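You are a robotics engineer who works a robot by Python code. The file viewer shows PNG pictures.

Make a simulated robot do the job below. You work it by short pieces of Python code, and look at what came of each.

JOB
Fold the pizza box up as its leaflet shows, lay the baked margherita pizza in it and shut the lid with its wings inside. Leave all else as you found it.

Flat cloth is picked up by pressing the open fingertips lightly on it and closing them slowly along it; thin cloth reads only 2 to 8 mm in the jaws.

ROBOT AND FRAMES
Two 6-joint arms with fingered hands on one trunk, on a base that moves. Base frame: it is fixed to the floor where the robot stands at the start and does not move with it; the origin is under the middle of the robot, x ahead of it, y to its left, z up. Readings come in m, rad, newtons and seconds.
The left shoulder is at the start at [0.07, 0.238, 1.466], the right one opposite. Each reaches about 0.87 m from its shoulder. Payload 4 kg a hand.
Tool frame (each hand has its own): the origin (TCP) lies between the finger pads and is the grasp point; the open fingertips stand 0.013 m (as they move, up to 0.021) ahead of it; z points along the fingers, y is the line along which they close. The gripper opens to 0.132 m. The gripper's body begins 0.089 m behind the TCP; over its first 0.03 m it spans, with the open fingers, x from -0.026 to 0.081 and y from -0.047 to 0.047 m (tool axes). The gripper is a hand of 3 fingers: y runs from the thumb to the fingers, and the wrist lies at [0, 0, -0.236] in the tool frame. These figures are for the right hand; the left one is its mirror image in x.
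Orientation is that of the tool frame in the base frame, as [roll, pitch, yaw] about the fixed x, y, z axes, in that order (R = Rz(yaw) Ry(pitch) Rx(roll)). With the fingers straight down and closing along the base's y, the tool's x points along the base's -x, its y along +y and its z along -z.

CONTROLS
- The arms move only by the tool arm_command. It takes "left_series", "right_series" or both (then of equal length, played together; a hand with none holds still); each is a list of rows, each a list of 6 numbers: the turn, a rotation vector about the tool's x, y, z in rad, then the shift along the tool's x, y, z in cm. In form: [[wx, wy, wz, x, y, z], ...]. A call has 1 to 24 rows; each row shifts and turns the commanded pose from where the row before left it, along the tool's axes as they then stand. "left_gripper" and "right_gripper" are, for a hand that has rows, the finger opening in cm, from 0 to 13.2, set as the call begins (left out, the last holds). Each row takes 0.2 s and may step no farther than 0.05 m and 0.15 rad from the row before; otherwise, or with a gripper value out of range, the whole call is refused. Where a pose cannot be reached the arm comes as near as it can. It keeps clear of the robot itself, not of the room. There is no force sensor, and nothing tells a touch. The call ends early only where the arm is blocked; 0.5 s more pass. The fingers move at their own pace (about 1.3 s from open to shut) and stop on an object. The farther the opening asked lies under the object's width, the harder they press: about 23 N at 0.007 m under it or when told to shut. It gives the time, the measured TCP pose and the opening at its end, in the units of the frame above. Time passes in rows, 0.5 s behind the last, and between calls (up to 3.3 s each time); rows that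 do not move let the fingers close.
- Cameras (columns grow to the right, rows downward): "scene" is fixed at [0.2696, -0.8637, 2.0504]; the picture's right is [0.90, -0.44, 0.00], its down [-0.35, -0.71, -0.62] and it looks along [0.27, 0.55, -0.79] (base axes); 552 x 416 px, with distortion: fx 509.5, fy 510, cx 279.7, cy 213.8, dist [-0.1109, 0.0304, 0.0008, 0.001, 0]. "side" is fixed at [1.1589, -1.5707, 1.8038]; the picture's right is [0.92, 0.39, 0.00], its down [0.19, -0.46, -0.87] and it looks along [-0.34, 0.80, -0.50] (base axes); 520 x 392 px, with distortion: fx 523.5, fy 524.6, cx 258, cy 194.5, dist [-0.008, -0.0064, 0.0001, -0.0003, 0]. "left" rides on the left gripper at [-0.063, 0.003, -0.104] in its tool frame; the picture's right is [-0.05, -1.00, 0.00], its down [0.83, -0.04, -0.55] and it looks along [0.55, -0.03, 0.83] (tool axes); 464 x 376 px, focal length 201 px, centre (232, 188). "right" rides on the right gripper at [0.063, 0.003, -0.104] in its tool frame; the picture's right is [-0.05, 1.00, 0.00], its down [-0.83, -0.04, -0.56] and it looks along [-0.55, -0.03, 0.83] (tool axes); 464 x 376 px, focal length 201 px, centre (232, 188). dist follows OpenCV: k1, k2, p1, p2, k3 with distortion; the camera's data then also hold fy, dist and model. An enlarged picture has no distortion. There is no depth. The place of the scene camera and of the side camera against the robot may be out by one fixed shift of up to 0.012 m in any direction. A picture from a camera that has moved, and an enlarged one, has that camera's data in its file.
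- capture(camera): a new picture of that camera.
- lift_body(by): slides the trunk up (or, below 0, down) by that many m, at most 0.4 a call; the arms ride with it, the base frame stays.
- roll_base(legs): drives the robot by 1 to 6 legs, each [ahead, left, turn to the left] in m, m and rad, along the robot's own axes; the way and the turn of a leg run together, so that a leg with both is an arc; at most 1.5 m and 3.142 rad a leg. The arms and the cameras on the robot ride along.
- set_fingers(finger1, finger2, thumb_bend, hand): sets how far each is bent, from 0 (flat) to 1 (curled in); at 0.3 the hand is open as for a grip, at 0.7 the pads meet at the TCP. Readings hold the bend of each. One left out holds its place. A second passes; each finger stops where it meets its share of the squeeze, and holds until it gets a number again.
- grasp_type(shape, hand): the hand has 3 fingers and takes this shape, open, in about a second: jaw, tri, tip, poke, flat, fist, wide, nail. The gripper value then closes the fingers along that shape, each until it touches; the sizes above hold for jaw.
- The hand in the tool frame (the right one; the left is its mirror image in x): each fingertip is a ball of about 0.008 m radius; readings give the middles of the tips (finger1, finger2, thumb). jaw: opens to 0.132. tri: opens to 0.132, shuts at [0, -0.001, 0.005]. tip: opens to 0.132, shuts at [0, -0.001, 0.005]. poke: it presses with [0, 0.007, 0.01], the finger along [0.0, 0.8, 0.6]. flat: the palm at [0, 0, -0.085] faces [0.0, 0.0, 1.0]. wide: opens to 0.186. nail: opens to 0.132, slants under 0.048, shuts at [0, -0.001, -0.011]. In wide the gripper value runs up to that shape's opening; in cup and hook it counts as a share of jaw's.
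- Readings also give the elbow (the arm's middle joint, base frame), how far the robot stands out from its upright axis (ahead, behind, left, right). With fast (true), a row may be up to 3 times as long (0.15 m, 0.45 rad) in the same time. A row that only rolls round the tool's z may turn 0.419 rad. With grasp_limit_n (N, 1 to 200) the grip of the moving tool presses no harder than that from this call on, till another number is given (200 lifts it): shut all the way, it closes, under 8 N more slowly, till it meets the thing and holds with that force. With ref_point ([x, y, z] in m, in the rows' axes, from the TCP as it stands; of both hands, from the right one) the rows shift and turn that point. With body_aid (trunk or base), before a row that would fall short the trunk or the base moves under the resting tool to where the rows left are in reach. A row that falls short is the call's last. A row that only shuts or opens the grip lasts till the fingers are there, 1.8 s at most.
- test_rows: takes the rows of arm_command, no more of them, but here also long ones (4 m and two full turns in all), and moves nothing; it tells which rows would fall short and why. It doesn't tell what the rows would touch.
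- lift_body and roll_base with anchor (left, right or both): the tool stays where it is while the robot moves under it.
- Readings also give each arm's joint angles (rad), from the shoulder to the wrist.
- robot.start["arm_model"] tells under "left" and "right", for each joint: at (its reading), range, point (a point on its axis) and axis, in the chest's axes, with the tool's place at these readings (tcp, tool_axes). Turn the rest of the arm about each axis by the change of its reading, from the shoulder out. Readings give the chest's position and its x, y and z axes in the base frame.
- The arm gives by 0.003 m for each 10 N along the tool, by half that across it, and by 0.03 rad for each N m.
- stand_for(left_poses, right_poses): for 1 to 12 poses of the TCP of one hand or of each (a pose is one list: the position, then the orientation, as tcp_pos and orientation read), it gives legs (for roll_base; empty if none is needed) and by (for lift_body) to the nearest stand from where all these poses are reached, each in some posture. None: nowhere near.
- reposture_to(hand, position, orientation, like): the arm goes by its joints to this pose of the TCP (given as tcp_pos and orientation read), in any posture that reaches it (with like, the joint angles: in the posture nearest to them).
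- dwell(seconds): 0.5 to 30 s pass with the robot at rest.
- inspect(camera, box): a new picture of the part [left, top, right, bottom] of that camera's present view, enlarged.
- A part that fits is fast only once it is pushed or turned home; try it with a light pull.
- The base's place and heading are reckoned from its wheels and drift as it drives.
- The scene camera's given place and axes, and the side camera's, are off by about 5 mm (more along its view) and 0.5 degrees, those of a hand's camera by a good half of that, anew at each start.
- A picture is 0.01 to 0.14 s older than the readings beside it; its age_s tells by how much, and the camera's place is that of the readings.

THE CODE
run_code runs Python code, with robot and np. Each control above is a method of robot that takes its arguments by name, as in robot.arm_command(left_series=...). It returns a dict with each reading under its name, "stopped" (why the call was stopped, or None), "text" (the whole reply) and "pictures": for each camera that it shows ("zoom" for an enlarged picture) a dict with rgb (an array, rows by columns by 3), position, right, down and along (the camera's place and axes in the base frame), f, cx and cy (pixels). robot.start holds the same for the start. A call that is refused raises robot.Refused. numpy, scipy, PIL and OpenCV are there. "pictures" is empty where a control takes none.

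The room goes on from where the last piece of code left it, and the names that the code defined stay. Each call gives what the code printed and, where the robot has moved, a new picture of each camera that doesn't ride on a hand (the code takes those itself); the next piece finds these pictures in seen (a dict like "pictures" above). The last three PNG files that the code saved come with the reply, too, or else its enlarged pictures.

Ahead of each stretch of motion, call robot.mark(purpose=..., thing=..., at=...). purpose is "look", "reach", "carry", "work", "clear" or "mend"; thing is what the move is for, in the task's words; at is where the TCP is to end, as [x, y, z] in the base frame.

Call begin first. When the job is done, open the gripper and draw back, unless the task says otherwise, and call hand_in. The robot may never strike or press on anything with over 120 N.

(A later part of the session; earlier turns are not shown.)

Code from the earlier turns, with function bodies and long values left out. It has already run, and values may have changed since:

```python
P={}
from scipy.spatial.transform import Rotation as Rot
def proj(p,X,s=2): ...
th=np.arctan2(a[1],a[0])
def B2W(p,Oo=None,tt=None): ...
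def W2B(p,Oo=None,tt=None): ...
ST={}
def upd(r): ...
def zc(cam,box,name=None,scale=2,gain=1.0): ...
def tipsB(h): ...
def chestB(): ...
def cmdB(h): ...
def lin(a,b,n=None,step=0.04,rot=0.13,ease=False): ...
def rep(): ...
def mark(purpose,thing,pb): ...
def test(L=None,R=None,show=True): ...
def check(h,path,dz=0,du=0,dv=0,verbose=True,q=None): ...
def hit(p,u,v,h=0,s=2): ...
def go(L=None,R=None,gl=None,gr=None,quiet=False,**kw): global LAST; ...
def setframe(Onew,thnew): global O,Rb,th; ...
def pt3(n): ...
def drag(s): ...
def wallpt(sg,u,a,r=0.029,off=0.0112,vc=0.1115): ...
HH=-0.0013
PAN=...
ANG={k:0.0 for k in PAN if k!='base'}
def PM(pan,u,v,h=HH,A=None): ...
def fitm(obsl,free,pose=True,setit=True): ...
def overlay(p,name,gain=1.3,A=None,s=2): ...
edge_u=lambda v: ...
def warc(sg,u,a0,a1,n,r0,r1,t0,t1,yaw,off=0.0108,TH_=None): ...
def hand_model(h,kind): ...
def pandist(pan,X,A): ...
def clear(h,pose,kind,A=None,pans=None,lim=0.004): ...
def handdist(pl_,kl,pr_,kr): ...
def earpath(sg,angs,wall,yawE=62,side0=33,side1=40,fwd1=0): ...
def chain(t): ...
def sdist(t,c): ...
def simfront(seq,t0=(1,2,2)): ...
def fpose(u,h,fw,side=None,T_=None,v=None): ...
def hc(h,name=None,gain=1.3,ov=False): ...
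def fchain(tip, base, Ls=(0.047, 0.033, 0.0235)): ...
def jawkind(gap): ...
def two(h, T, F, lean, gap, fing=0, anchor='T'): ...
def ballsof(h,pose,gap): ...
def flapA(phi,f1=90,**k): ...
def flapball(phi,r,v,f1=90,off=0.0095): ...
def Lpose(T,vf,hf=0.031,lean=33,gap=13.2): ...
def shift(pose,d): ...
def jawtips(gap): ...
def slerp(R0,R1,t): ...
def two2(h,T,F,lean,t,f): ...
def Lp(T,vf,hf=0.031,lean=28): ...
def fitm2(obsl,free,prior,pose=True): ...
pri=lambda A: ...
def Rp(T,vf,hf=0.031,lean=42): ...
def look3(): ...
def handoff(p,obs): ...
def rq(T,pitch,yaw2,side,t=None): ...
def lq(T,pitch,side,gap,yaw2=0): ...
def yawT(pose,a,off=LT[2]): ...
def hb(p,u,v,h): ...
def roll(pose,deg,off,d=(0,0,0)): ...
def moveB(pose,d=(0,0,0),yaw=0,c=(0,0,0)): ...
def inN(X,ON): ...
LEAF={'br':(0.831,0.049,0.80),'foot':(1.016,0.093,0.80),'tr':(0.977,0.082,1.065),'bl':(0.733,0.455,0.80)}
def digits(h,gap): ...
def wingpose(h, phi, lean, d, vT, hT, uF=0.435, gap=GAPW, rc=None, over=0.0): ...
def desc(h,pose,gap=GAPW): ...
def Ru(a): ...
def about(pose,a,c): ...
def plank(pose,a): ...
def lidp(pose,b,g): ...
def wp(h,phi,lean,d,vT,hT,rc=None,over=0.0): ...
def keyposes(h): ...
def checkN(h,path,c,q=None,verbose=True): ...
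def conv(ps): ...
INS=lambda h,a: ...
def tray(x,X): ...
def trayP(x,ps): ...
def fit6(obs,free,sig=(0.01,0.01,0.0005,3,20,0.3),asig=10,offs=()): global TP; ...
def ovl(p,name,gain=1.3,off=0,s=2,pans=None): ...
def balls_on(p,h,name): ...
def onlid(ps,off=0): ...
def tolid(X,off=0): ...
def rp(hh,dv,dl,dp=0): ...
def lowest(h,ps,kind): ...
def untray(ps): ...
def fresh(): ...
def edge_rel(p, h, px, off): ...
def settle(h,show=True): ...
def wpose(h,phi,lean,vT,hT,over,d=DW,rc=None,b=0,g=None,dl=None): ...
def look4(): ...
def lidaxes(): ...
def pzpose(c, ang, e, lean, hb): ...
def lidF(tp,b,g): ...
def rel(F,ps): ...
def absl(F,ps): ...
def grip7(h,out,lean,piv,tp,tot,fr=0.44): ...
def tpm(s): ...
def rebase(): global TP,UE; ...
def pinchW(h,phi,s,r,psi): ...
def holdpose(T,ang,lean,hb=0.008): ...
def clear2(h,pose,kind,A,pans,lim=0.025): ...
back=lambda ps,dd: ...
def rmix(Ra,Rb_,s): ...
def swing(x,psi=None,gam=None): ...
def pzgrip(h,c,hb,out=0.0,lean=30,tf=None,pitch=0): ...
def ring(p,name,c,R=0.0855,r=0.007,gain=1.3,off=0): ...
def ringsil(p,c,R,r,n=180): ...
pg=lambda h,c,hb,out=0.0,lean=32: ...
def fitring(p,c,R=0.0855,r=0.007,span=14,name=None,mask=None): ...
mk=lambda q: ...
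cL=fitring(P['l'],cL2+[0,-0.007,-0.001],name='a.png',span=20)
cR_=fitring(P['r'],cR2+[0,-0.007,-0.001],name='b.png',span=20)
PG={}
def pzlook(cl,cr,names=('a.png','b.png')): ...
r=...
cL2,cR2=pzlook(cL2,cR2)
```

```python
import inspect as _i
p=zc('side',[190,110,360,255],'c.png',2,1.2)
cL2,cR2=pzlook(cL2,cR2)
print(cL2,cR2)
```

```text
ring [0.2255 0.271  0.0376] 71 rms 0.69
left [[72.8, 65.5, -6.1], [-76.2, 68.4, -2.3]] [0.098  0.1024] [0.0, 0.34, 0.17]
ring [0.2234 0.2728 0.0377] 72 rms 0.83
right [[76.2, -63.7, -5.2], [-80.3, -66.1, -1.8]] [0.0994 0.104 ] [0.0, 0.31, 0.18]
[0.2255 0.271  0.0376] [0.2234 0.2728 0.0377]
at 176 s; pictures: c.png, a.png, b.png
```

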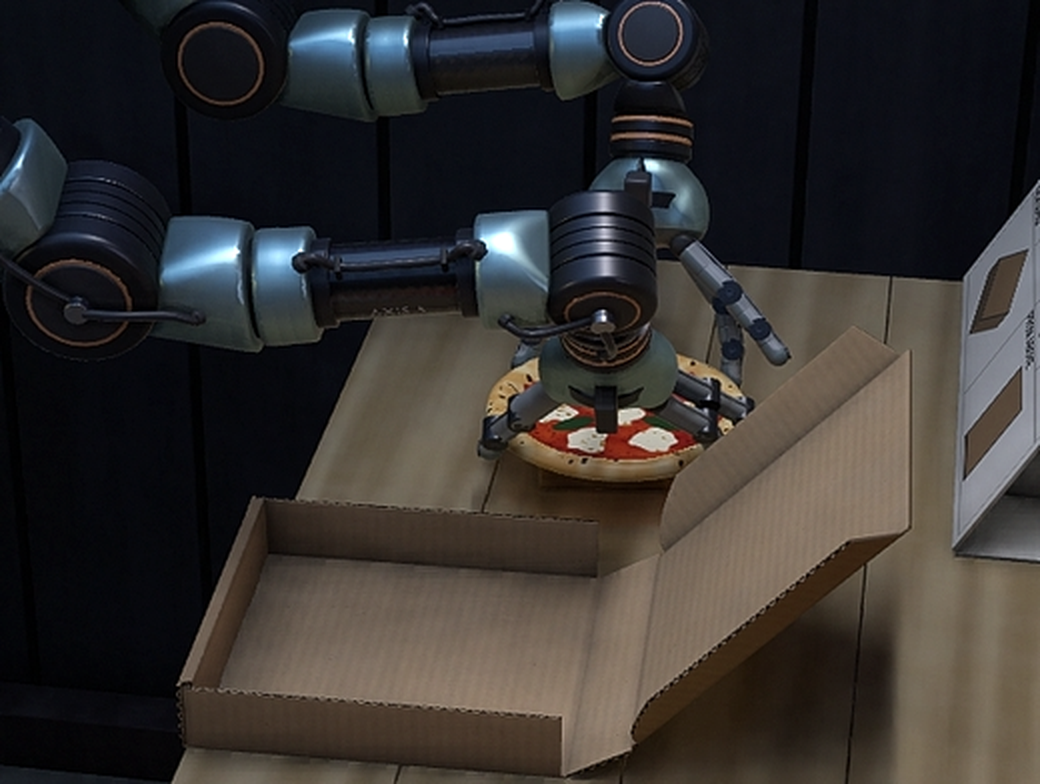

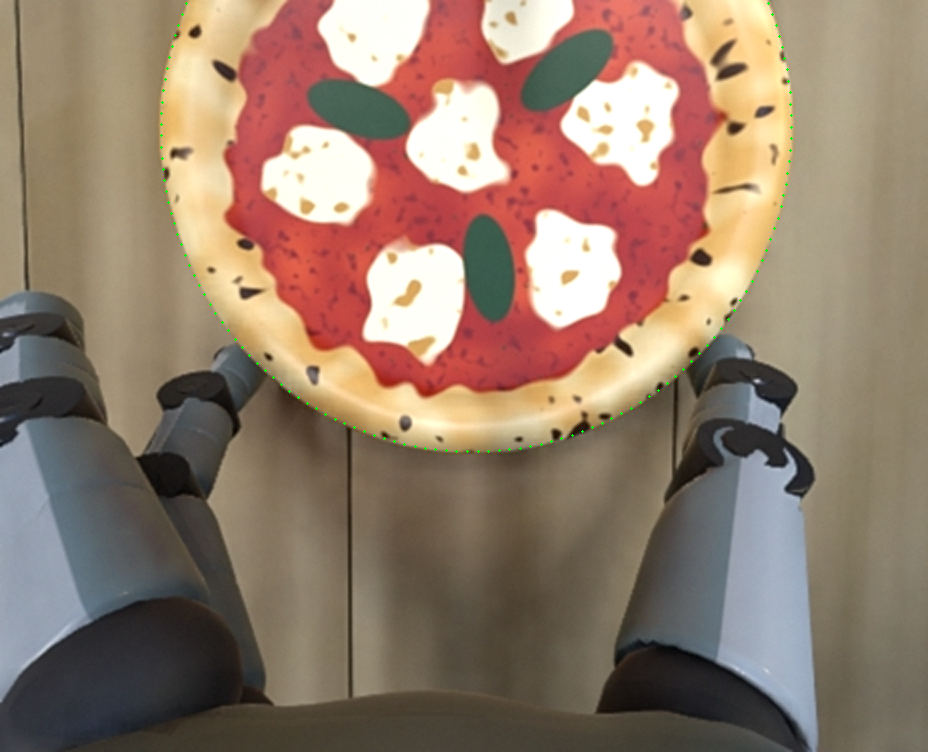

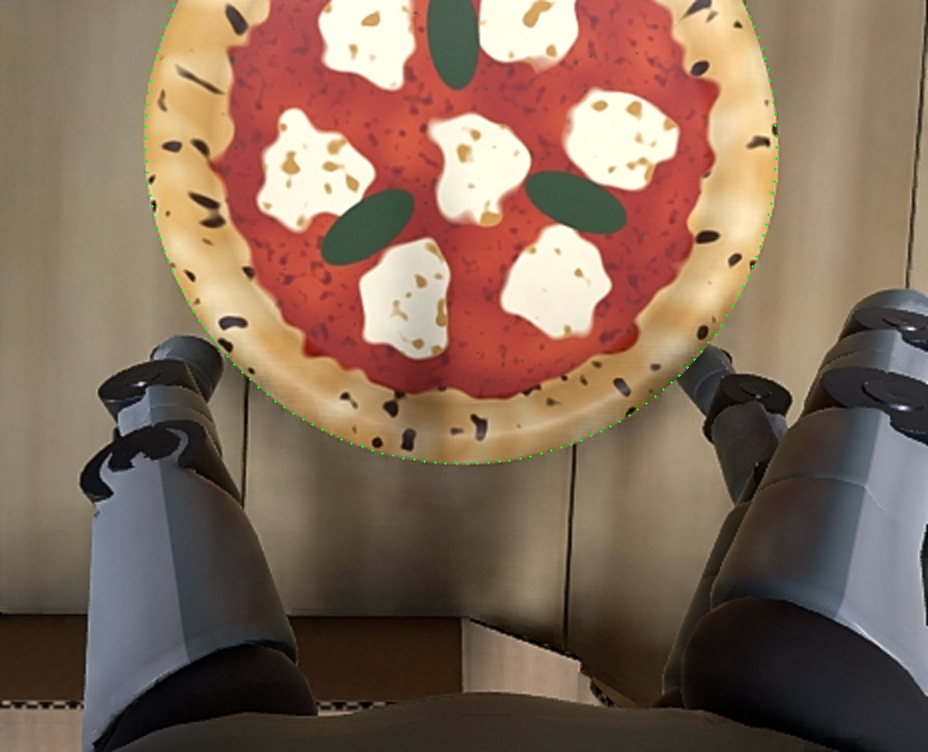

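```python
p=zc('side',[262,165,322,210],'a.png',2,2.2); P['s']=p
p2=zc('scene',[250,130,370,220],'b.png',2,1.3); P['c']=p2
for h in('left','right'):
    print(h,'cam',W2B(np.array(P[h[0]]['position'])), 'tips',tipsB(h))
print(p['rgb'].shape,p2['rgb'].shape)
```

```text
left cam [0.2268 0.3363 0.1605] tips [[0.3323 0.3244 0.0591]
 [0.2984 0.3365 0.0315]
 [0.1493 0.3394 0.0353]]
right cam [0.2236 0.2099 0.1598] tips [[0.3298 0.2224 0.0605]
 [0.2997 0.2091 0.0325]
 [0.1431 0.2068 0.0359]]
(392, 520, 3) (417, 552, 3)
at 176 s; pictures: a.png, b.png
```

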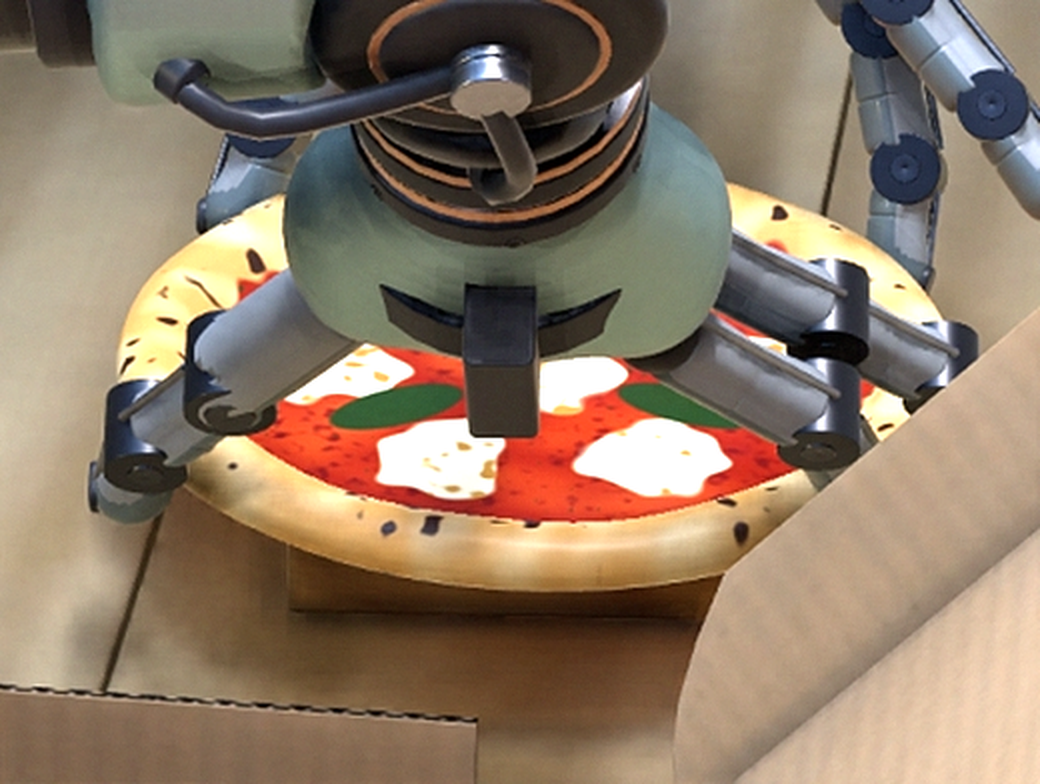

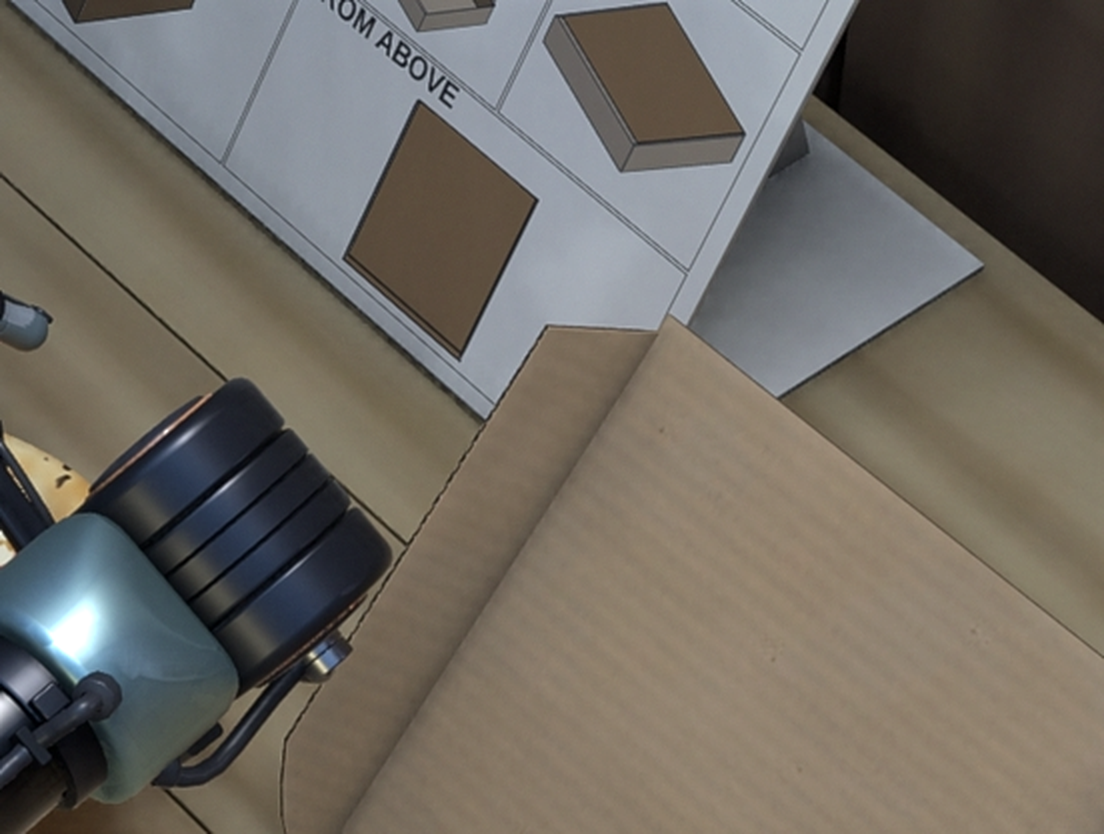

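```python
p=P['s']
for q in[(290,609),(500,613),(700,618)]: print(hit(p,*q,h=-0.0025))
cs=fitring(p,[0.2245,0.272,0.0376],name='a.png',span=14,mask=lambda q:(q[1]>500 and 230<q[0]<720) or (q[0]<260 and 200<q[1]<370))
print(cs)
for h in('left','right'):
    print(h,[np.round(proj(p,B2W(t)),0) for t in tipsB(h)])
```

```text
[ 0.1765  0.2279 -0.0025]
[ 0.2222  0.2325 -0.0025]
[ 0.2656  0.2363 -0.0025]
ring [0.2245 0.2829 0.0321] 43 rms 0.74
[0.2245 0.2829 0.0321]
left [array([1040.,  202.]), array([884., 276.]), array([229., 213.])]
right [array([1008.,  416.]), array([857., 552.]), array([127., 494.])]
at 176 s; pictures: a.png
```

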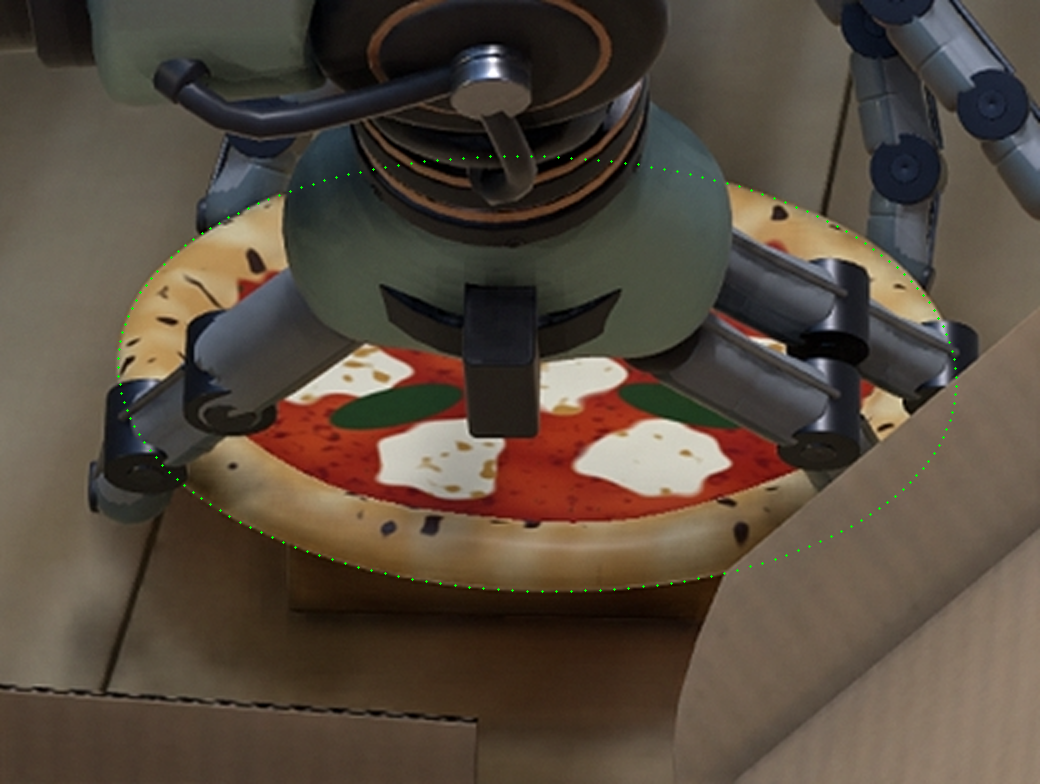

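```python
mark('reach','baked margherita pizza',[0.226,0.272,0.030])
a=cmdB('left'); b=cmdB('right')
La=shift(a,a[1][:,2]*0.010+[-0.002,-0.0005,0]); Rb=shift(b,b[1][:,2]*0.010+[0.001,0.001,0])
r=go(L=lin(a,La,2),R=lin(b,Rb,2),grasp_limit_n=14)
for h in('right','left'):
    r=upd(robot.set_fingers(finger2=0.40,thumb_bend=0.40,hand=h)); print(h,r[h+'_bend'],r[h+'_fingertips'])
cL2,cR2=pzlook(cL2,cR2); rep()
```

```text
left tcp [0.2274 0.3305 0.0312] err mm [-1.2  0.3  2.6] rot [ 0.008  0.007 -0.005] gap 0.1706 q [0.572, -0.01, 0.0, 1.133, 0.545, -1.674, 0.012]
   tips [[0.3299, 0.3205, 0.0517], [0.2946, 0.3333, 0.023], [0.1468, 0.3355, 0.0262]] tool [[-0.0113, 0.1036, -0.0126], [0.0118, 0.0665, 0.0053], [0.0006, -0.0809, 0.002]]
right tcp [0.2282 0.2191 0.0296] err mm [ 0.2 -4.6  0. ] rot [ 0.     0.003 -0.002] gap 0.175 q [0.621, -0.215, 0.0, 1.014, 0.38, -1.58, 0.044]
   tips [[0.3308, 0.2279, 0.0518], [0.2994, 0.2147, 0.0223], [0.1432, 0.2131, 0.028]] tool [[0.0116, 0.1037, -0.014], [-0.0129, 0.0704, 0.004], [0.0003, -0.0852, -0.002]]
chest [-0.3616  0.2346  0.4749] t 176.9
right [0.0, 0.33, 0.16] [[0.0121, 0.1056, -0.0141], [-0.0129, 0.0704, 0.004], [-0.0003, -0.0822, -0.0002]]
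left [0.0, 0.34, 0.17] [[-0.0113, 0.1036, -0.0126], [0.0118, 0.0665, 0.0053], [-0.0002, -0.0801, 0.0014]]
left no fit
right no fit
left tcp [0.2276 0.3282 0.0287] err mm [-1.1 -2.   0.1] rot [ 0.005  0.009 -0.005] gap 0.1702 q [0.571, -0.012, 0.0, 1.133, 0.545, -1.67, 0.014]
   tips [[0.3301, 0.3182, 0.049], [0.2947, 0.3309, 0.0204], [0.1477, 0.3328, 0.0248]] tool [[-0.0113, 0.1036, -0.0126], [0.0118, 0.0665, 0.0053], [-0.0002, -0.0801, 0.0014]]
right tcp [0.2276 0.2189 0.0295] err mm [-0.4 -4.8 -0. ] rot [0.004 0.006 0.003] gap 0.1729 q [0.623, -0.215, 0.0, 1.012, 0.38, -1.583, 0.042]
   tips [[0.332, 0.2286, 0.0519], [0.2988, 0.2148, 0.022], [0.1457, 0.2132, 0.0264]] tool [[0.0121, 0.1056, -0.0141], [-0.0129, 0.0704, 0.004], [-0.0003, -0.0822, -0.0002]]
chest [-0.3614  0.2342  0.4749] t 178.8
at 179 s; pictures: scene, side, a.png, b.png
```

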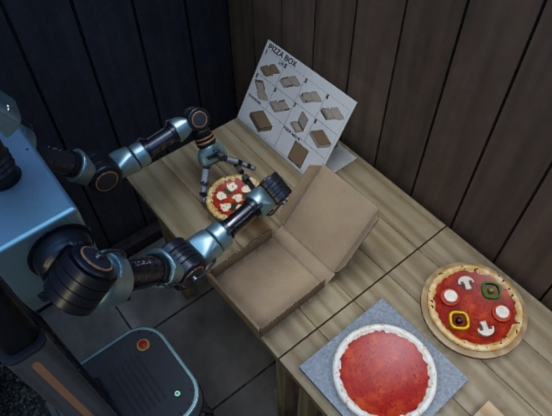

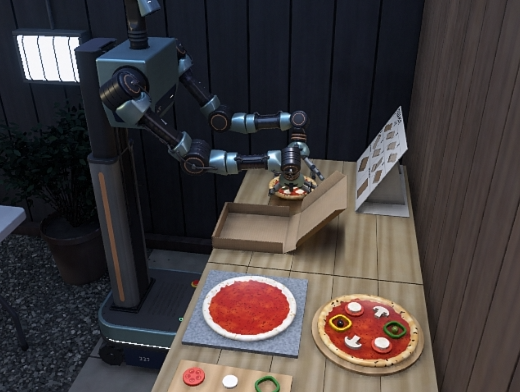

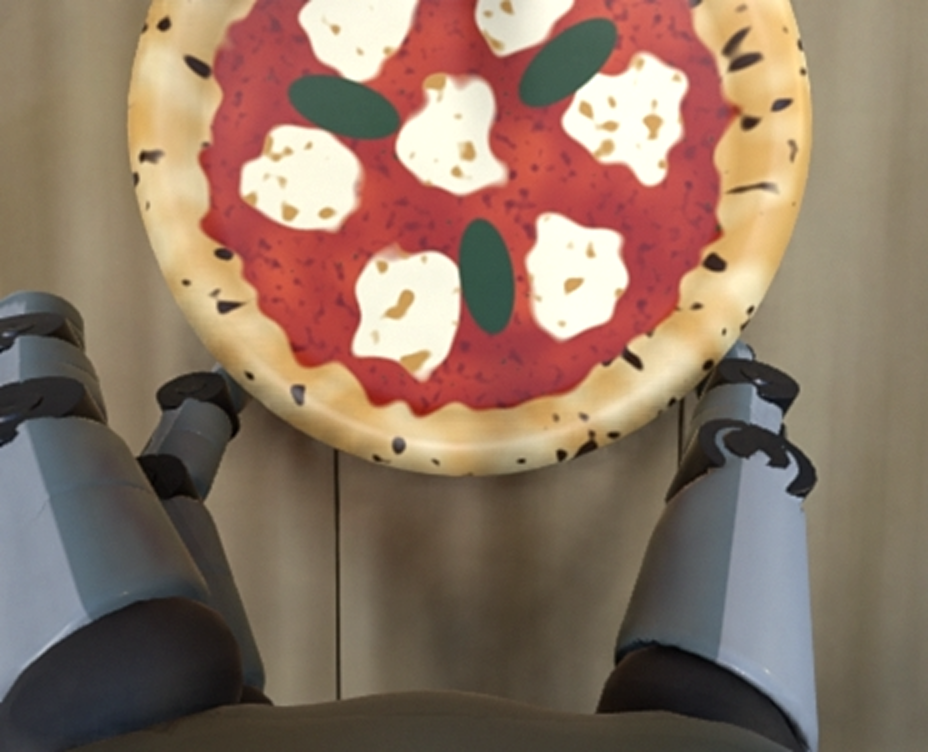

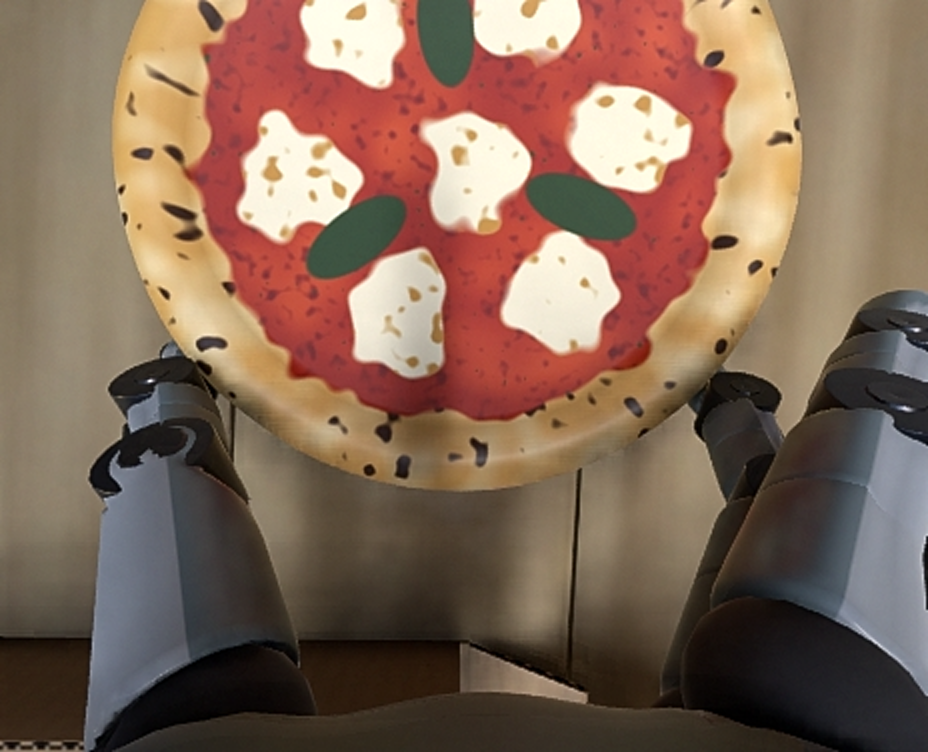

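```python
import traceback
try:
    c_=fitring(P['l'],cL2,name='a.png',mask=mk,span=18)
except Exception: traceback.print_exc()
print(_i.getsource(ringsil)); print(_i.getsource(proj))
```

```text
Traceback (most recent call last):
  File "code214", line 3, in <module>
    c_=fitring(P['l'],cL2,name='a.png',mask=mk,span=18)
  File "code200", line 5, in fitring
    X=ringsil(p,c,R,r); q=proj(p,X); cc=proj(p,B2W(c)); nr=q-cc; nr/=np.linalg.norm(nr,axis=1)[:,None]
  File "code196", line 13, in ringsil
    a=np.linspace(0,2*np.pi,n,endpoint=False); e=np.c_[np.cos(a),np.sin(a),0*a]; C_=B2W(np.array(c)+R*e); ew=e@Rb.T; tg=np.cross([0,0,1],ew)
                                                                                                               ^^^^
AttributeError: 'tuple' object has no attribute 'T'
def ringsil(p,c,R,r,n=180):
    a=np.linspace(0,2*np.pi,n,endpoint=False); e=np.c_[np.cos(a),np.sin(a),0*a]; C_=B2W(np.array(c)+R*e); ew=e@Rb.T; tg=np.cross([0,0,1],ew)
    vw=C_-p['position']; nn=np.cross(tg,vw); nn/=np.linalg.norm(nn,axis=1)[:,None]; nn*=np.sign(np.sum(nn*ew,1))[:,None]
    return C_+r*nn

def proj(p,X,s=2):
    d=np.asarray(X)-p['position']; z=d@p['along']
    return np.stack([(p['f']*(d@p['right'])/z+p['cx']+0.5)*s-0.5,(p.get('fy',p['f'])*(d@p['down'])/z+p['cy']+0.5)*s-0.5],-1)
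at 179 s; pictures: none, as the robot has not moved
```

```python
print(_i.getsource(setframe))
Rb=Rot.from_euler('z',th).as_matrix()
import re
# names that helper functions read as globals: do not reuse them
used=set()
for k,f in list(globals().items()):
    if callable(f) and hasattr(f,'__code__') and f.__code__.co_filename.startswith('code'):
        def walk(c):
            used.update(c.co_names)
            for x in c.co_consts:
                if hasattr(x,'co_names'): walk(x)
        walk(f.__code__)
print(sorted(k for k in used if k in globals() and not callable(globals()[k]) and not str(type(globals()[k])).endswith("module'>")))
cL2,cR2=pzlook(cL2,cR2)
```

```text
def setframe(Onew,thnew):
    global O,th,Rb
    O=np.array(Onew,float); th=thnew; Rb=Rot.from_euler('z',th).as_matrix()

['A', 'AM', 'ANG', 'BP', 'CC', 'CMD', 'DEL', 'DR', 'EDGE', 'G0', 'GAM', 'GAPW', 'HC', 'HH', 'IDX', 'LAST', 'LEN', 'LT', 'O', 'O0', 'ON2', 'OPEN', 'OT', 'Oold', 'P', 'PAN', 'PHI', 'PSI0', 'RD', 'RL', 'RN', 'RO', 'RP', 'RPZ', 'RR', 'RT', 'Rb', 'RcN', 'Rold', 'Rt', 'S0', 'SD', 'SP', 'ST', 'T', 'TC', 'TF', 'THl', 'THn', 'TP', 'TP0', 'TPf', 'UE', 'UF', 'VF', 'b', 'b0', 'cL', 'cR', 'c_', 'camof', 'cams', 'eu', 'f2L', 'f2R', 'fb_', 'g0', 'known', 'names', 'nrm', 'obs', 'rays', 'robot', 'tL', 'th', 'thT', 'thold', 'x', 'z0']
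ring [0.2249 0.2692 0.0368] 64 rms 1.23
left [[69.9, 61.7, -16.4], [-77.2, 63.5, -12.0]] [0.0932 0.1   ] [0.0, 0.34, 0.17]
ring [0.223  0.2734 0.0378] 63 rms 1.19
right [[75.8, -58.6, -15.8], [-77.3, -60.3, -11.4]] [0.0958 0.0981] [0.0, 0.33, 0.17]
at 179 s; pictures: a.png, b.png
```

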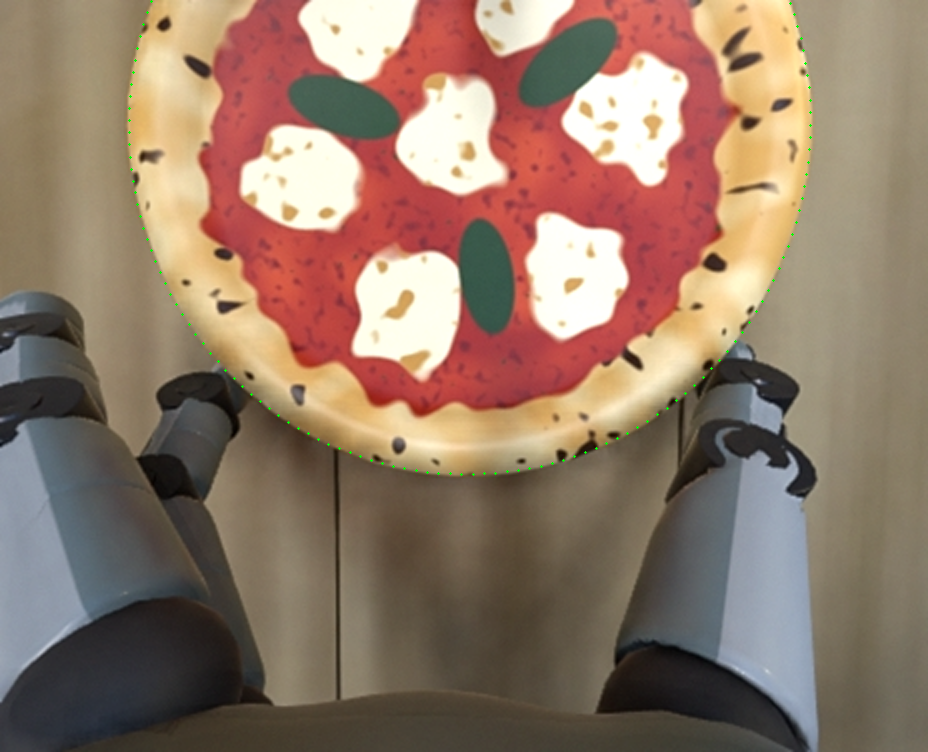

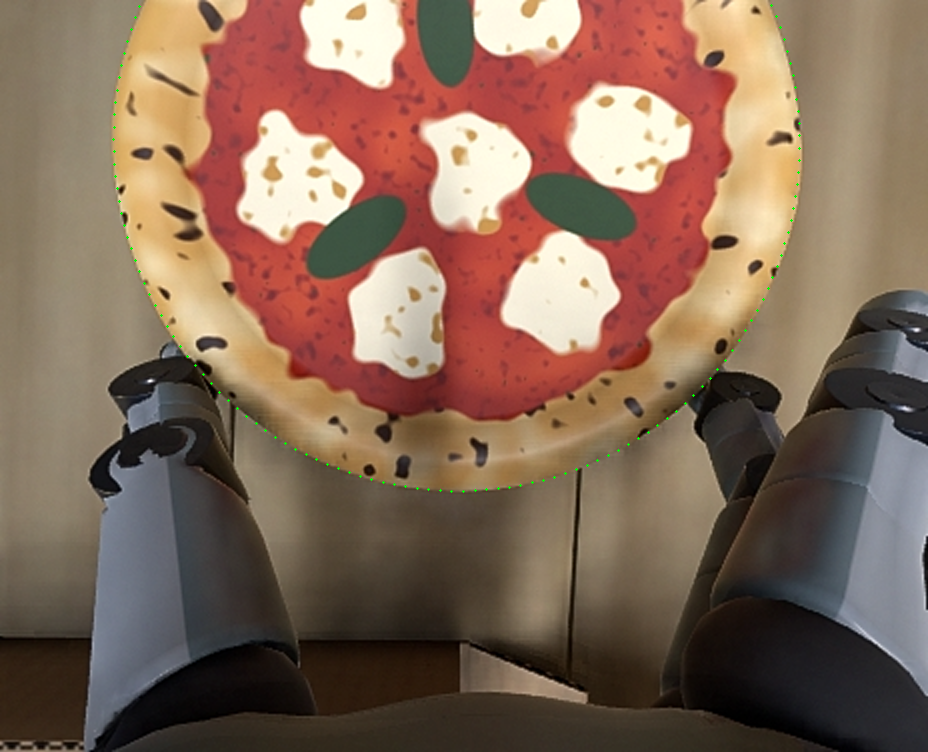

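```python
mark('carry','baked margherita pizza',[0.226,0.272,0.062])
pa={}
for h,sg in(('left',1),('right',-1)):
    a0=cmdB(h); pa[h]=[shift(a0,[0,-sg*dv_,dh_]) for dv_,dh_ in[(0.003,0),(0.0035,0.001),(0.0035,0.006),(0.0035,0.014),(0.0035,0.024),(0.0035,0.032)]]
r_=go(L=pa['left'],R=pa['right'])
try: cL2,cR2=pzlook(cL2+[0,0,0.030],cR2+[0,0,0.030])
except Exception: traceback.print_exc()
p=zc('side',[240,140,340,215],'c.png',2,1.5)
```

```text
left tcp [0.2278 0.3292 0.0604] err mm [-0.8  2.5 -0.2] rot [ 0.009  0.002 -0.003] gap 0.1707 q [0.576, -0.016, 0.0, 1.225, 0.545, -1.749, 0.065]
   tips [[0.3302, 0.3193, 0.0814], [0.295, 0.3321, 0.0526], [0.1479, 0.3335, 0.0559]] tool [[-0.0113, 0.1036, -0.0126], [0.0118, 0.0665, 0.0053], [-0.0002, -0.0801, 0.0014]]
right tcp [0.2278 0.2196 0.0608] err mm [-0.2 -7.7 -0.8] rot [-0.004  0.002  0.004] gap 0.1736 q [0.628, -0.229, 0.0, 1.1, 0.37, -1.665, 0.079]
   tips [[0.3321, 0.2295, 0.0835], [0.299, 0.2155, 0.0536], [0.1448, 0.2141, 0.0576]] tool [[0.0121, 0.1056, -0.0141], [-0.0129, 0.0704, 0.004], [0.0003, -0.0832, -0.0001]]
chest [-0.3599  0.2347  0.4741] t 180.5
ring [0.225  0.2688 0.0691] 59 rms 0.88
left [[69.3, 60.0, -15.7], [-77.8, 61.8, -11.8]] [0.0917 0.0994] [0.0, 0.34, 0.17]
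ring [0.2246 0.2728 0.0685] 58 rms 0.75
right [[76.1, -57.7, -16.1], [-78.0, -59.4, -11.9]] [0.0955 0.0981] [0.0, 0.33, 0.17]
at 180 s; pictures: scene, side, a.png, b.png, c.png
```

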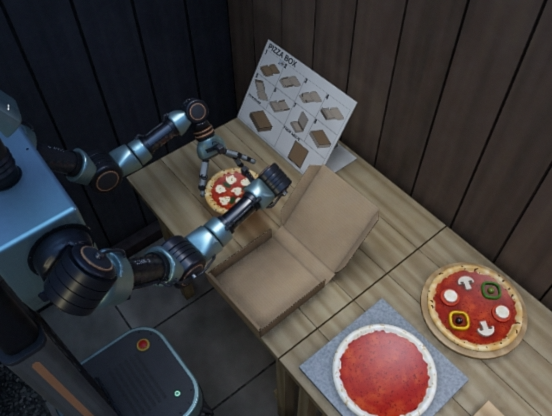

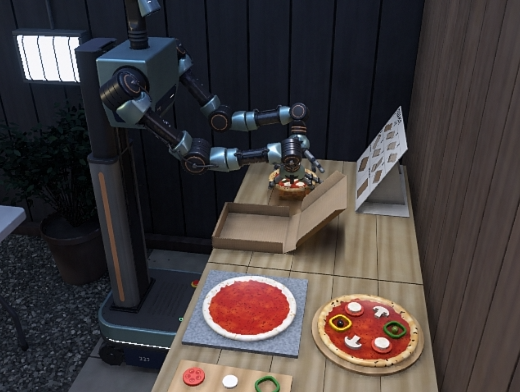

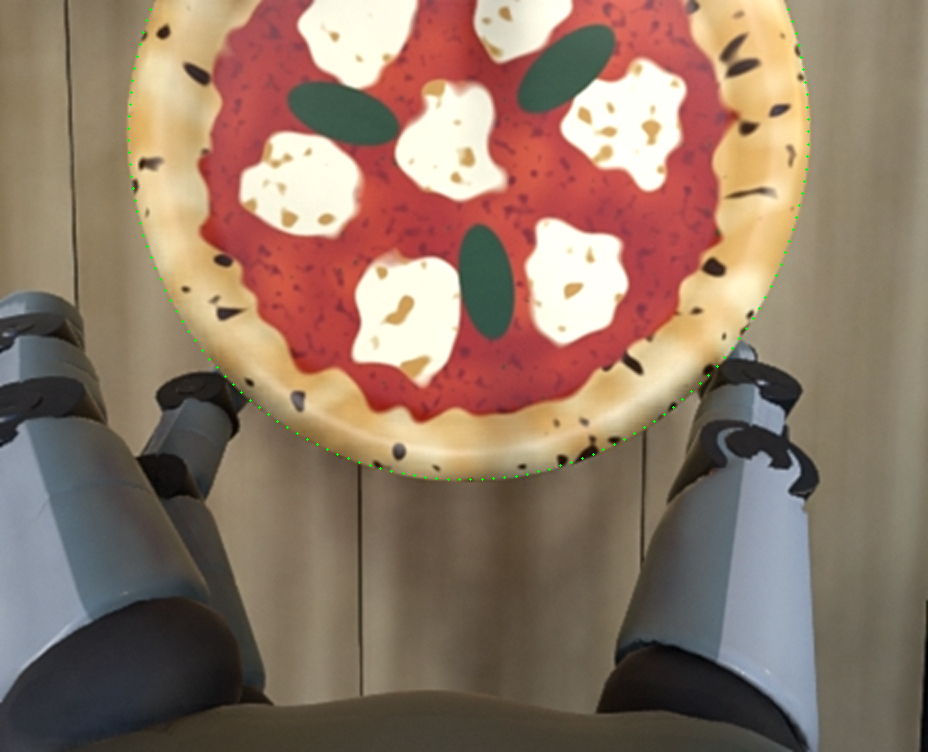

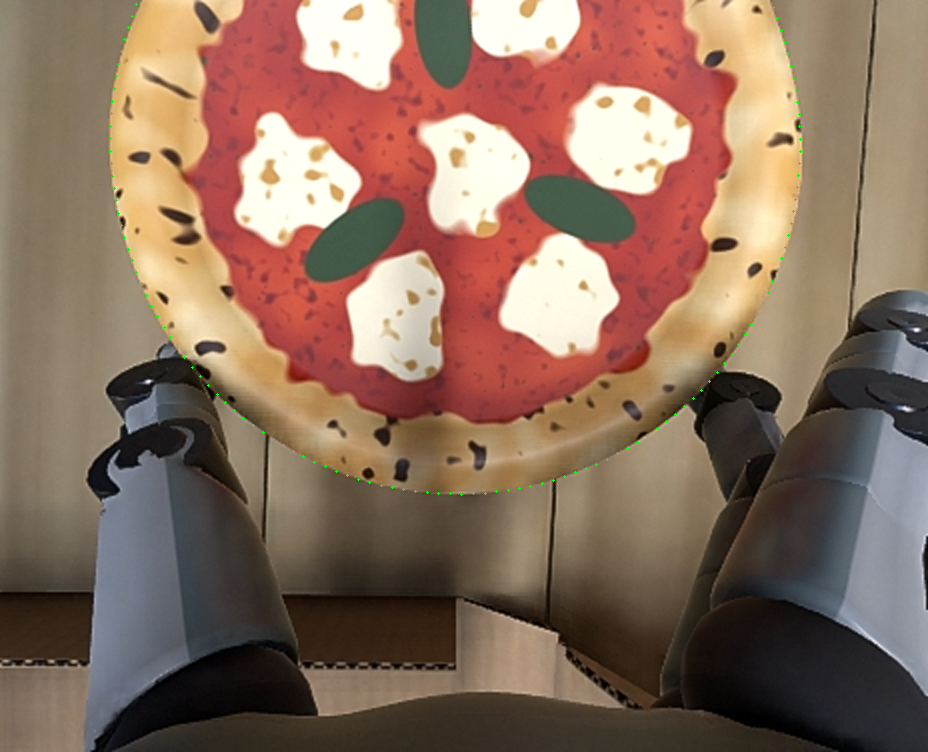

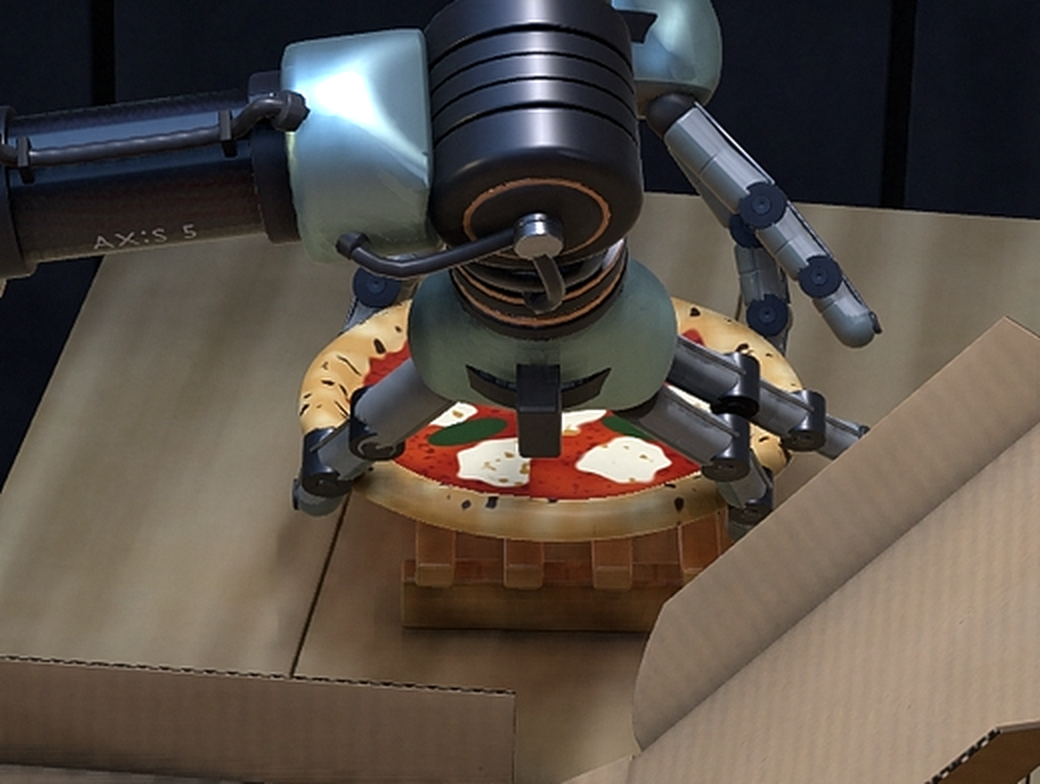

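```python
cp,cRm=chestB(); print(cp,np.degrees(np.arctan2(cRm[1,0],cRm[0,0])))
pc=(cL2+cR2)/2; print(pc)
d1=np.array([0.155-pc[0],cp[1]-pc[1],0.012])
pa={}
for h in('left','right'):
    a0=cmdB(h); s_=np.array([0.08,0.25,0.5,0.75,0.92,1.0]); sv=np.array([0.02,0.14,0.4,0.7,0.91,1.0]); sh=np.array([0.3,0.6,0.85,1,1,1])
    pa[h]=[shift(a0,d1*[x1,x2,x3]) for x1,x2,x3 in zip(s_,sv,sh)]
    qs=check(h,pa[h])
    low=lin(pa[h][-1],shift(pa[h][-1],[0,0,-0.058]),4); check(h,low,q=qs[-1])
    low=lin(pa[h][-1],shift(pa[h][-1],[0,0,-0.058]),4); check(h,low,q=qs[-1],du=0.01)
t=test(pa['left']+lin(pa['left'][-1],shift(pa['left'][-1],[0,0,-0.058]),4),pa['right']+lin(pa['right'][-1],shift(pa['right'][-1],[0,0,-0.058]),4))
```

```text
[-0.3599  0.2347  0.4741] -1.1906161822593402
[0.2248 0.2708 0.0688]
left 6 err 0.0000 margin 0.14 chest 0.038 elbow 1.24 q [ 0.37 -0.14  0.    1.57  0.45 -1.86  0.14]
left 4 err 0.0000 margin 0.18 chest 0.039 elbow 1.43 q [ 0.33 -0.12  0.    1.43  0.45 -1.71  0.06]
left 4 err 0.0000 margin 0.17 chest 0.031 elbow 1.48 q [ 0.3  -0.13  0.    1.48  0.44 -1.72  0.06]
right 6 err 0.0000 margin 0.15 chest -0.032 elbow 1.13 q [ 0.39 -0.21  0.    1.52  0.38 -1.86  0.1 ]
right 4 err 0.0000 margin 0.19 chest -0.030 elbow 1.38 q [ 0.36 -0.19  0.    1.38  0.38 -1.71  0.03]
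right 4 err 0.0000 margin 0.17 chest -0.046 elbow 1.43 q [ 0.33 -0.2   0.    1.43  0.38 -1.72  0.03]
right hand would fall short: row 3, 4, 5, 6 (row 3: the arm would meet the robot's body; short by 0.014 m and 0.0 rad; the last pose is in reach with the trunk moved by 0.05 m; with body_aid the robot looks for a place from which the rows are in reach)
at 180 s; pictures: scene, side
```

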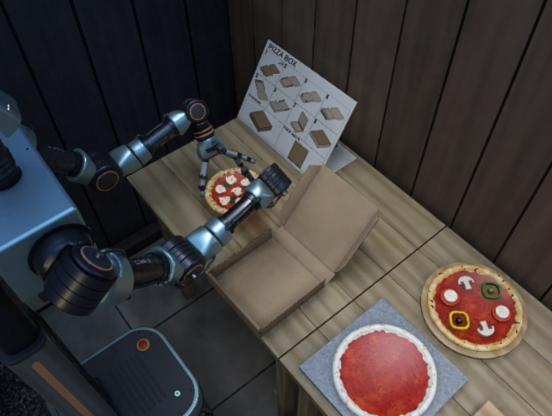

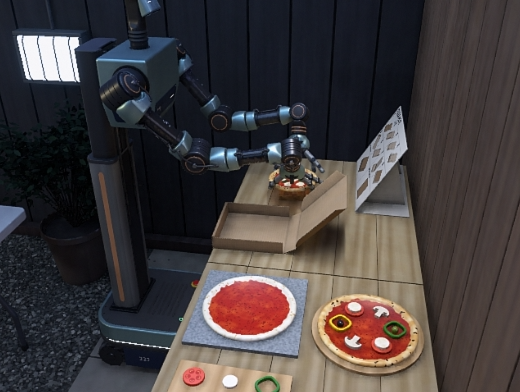

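```python
print(PAN); print(ANG); print(LEAF); print(HH); print(W2B(LEAF) if np.ndim(LEAF)==2 else None)
```

```text
{'base': (None, None, None, [(-0.002, -0.1115), (-0.002, 0.1115), (0.229, 0.1115), (0.229, -0.1115)]), 'wR': ('base', (0, -0.1115), (-1, 0, 0), [(0, -0.1115), (0, -0.1542), (0.2267, -0.1542), (0.2267, -0.1115)]), 'wL': ('base', (0, 0.1115), (1, 0, 0), [(0, 0.1115), (0, 0.1542), (0.2267, 0.1542), (0.2267, 0.1115)]), 'eR': ('wR', (0, 0), (0, 1, 0), [(0, -0.115), (-0.0553, -0.115), (-0.0553, -0.1429), (-0.0357, -0.1526), (0, -0.1526)]), 'eL': ('wL', (0, 0), (0, 1, 0), [(0, 0.115), (-0.0553, 0.115), (-0.0553, 0.1429), (-0.0357, 0.1526), (0, 0.1526)]), 'f1': ('base', (-0.002, 0), (0, 1, 0), [(-0.002, -0.1123), (-0.0467, -0.1123), (-0.0467, 0.1123), (-0.002, 0.1123)]), 'f2': ('f1', (-0.0455, 0), (0, 1, 0), [(-0.0455, -0.109), (-0.052, -0.109), (-0.052, 0.109), (-0.0455, 0.109)]), 'f3': ('f2', (-0.052, 0), (0, 1, 0), [(-0.052, -0.1085), (-0.0935, -0.1056), (-0.0935, -0.079), (-0.0965, -0.0775), (-0.0965, -0.046), (-0.0935, -0.044), (-0.0935, 0.044), (-0.0965, 0.046), (-0.0965, 0.0775), (-0.0935, 0.079), (-0.0935, 0.1056), (-0.052, 0.1085)]), 'bk': ('base', (0.229, 0), (0, -1, 0), [(0.229, -0.1115), (0.274, -0.1115), (0.274, 0.1115), (0.229, 0.1115)]), 'lid': ('bk', (0.274, 0), (0, -1, 0), [(0.274, -0.1075), (0.4965, -0.1075), (0.4965, 0.1075), (0.274, 0.1075)]), 'gR': ('lid', (0, -0.1065), (-1, 0, 0), [(0.28, -0.1075), (0.283, -0.118), (0.296, -0.13), (0.318, -0.1417), (0.4767, -0.1417), (0.49, -0.1075)]), 'gL': ('lid', (0, 0.1065), (1, 0, 0), [(0.28, 0.1075), (0.283, 0.118), (0.296, 0.13), (0.318, 0.1417), (0.4767, 0.1417), (0.49, 0.1075)])}
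{'wR': np.float64(89.71269100288775), 'wL': np.float64(88.12912085567525), 'eR': 90, 'eL': 90, 'f1': np.float64(88.54280347336578), 'f2': 77, 'f3': 103, 'bk': np.float64(30.052115026781504), 'lid': np.float64(17.390705302949016), 'gR': np.float64(47.499801997872396), 'gL': np.float64(59.51304538630964)}
{'br': (0.831, 0.049, 0.8), 'foot': (1.016, 0.093, 0.8), 'tr': (0.977, 0.082, 1.065), 'bl': (0.733, 0.455, 0.8)}
-0.0013
None
at 180 s; pictures: none, as the robot has not moved
```

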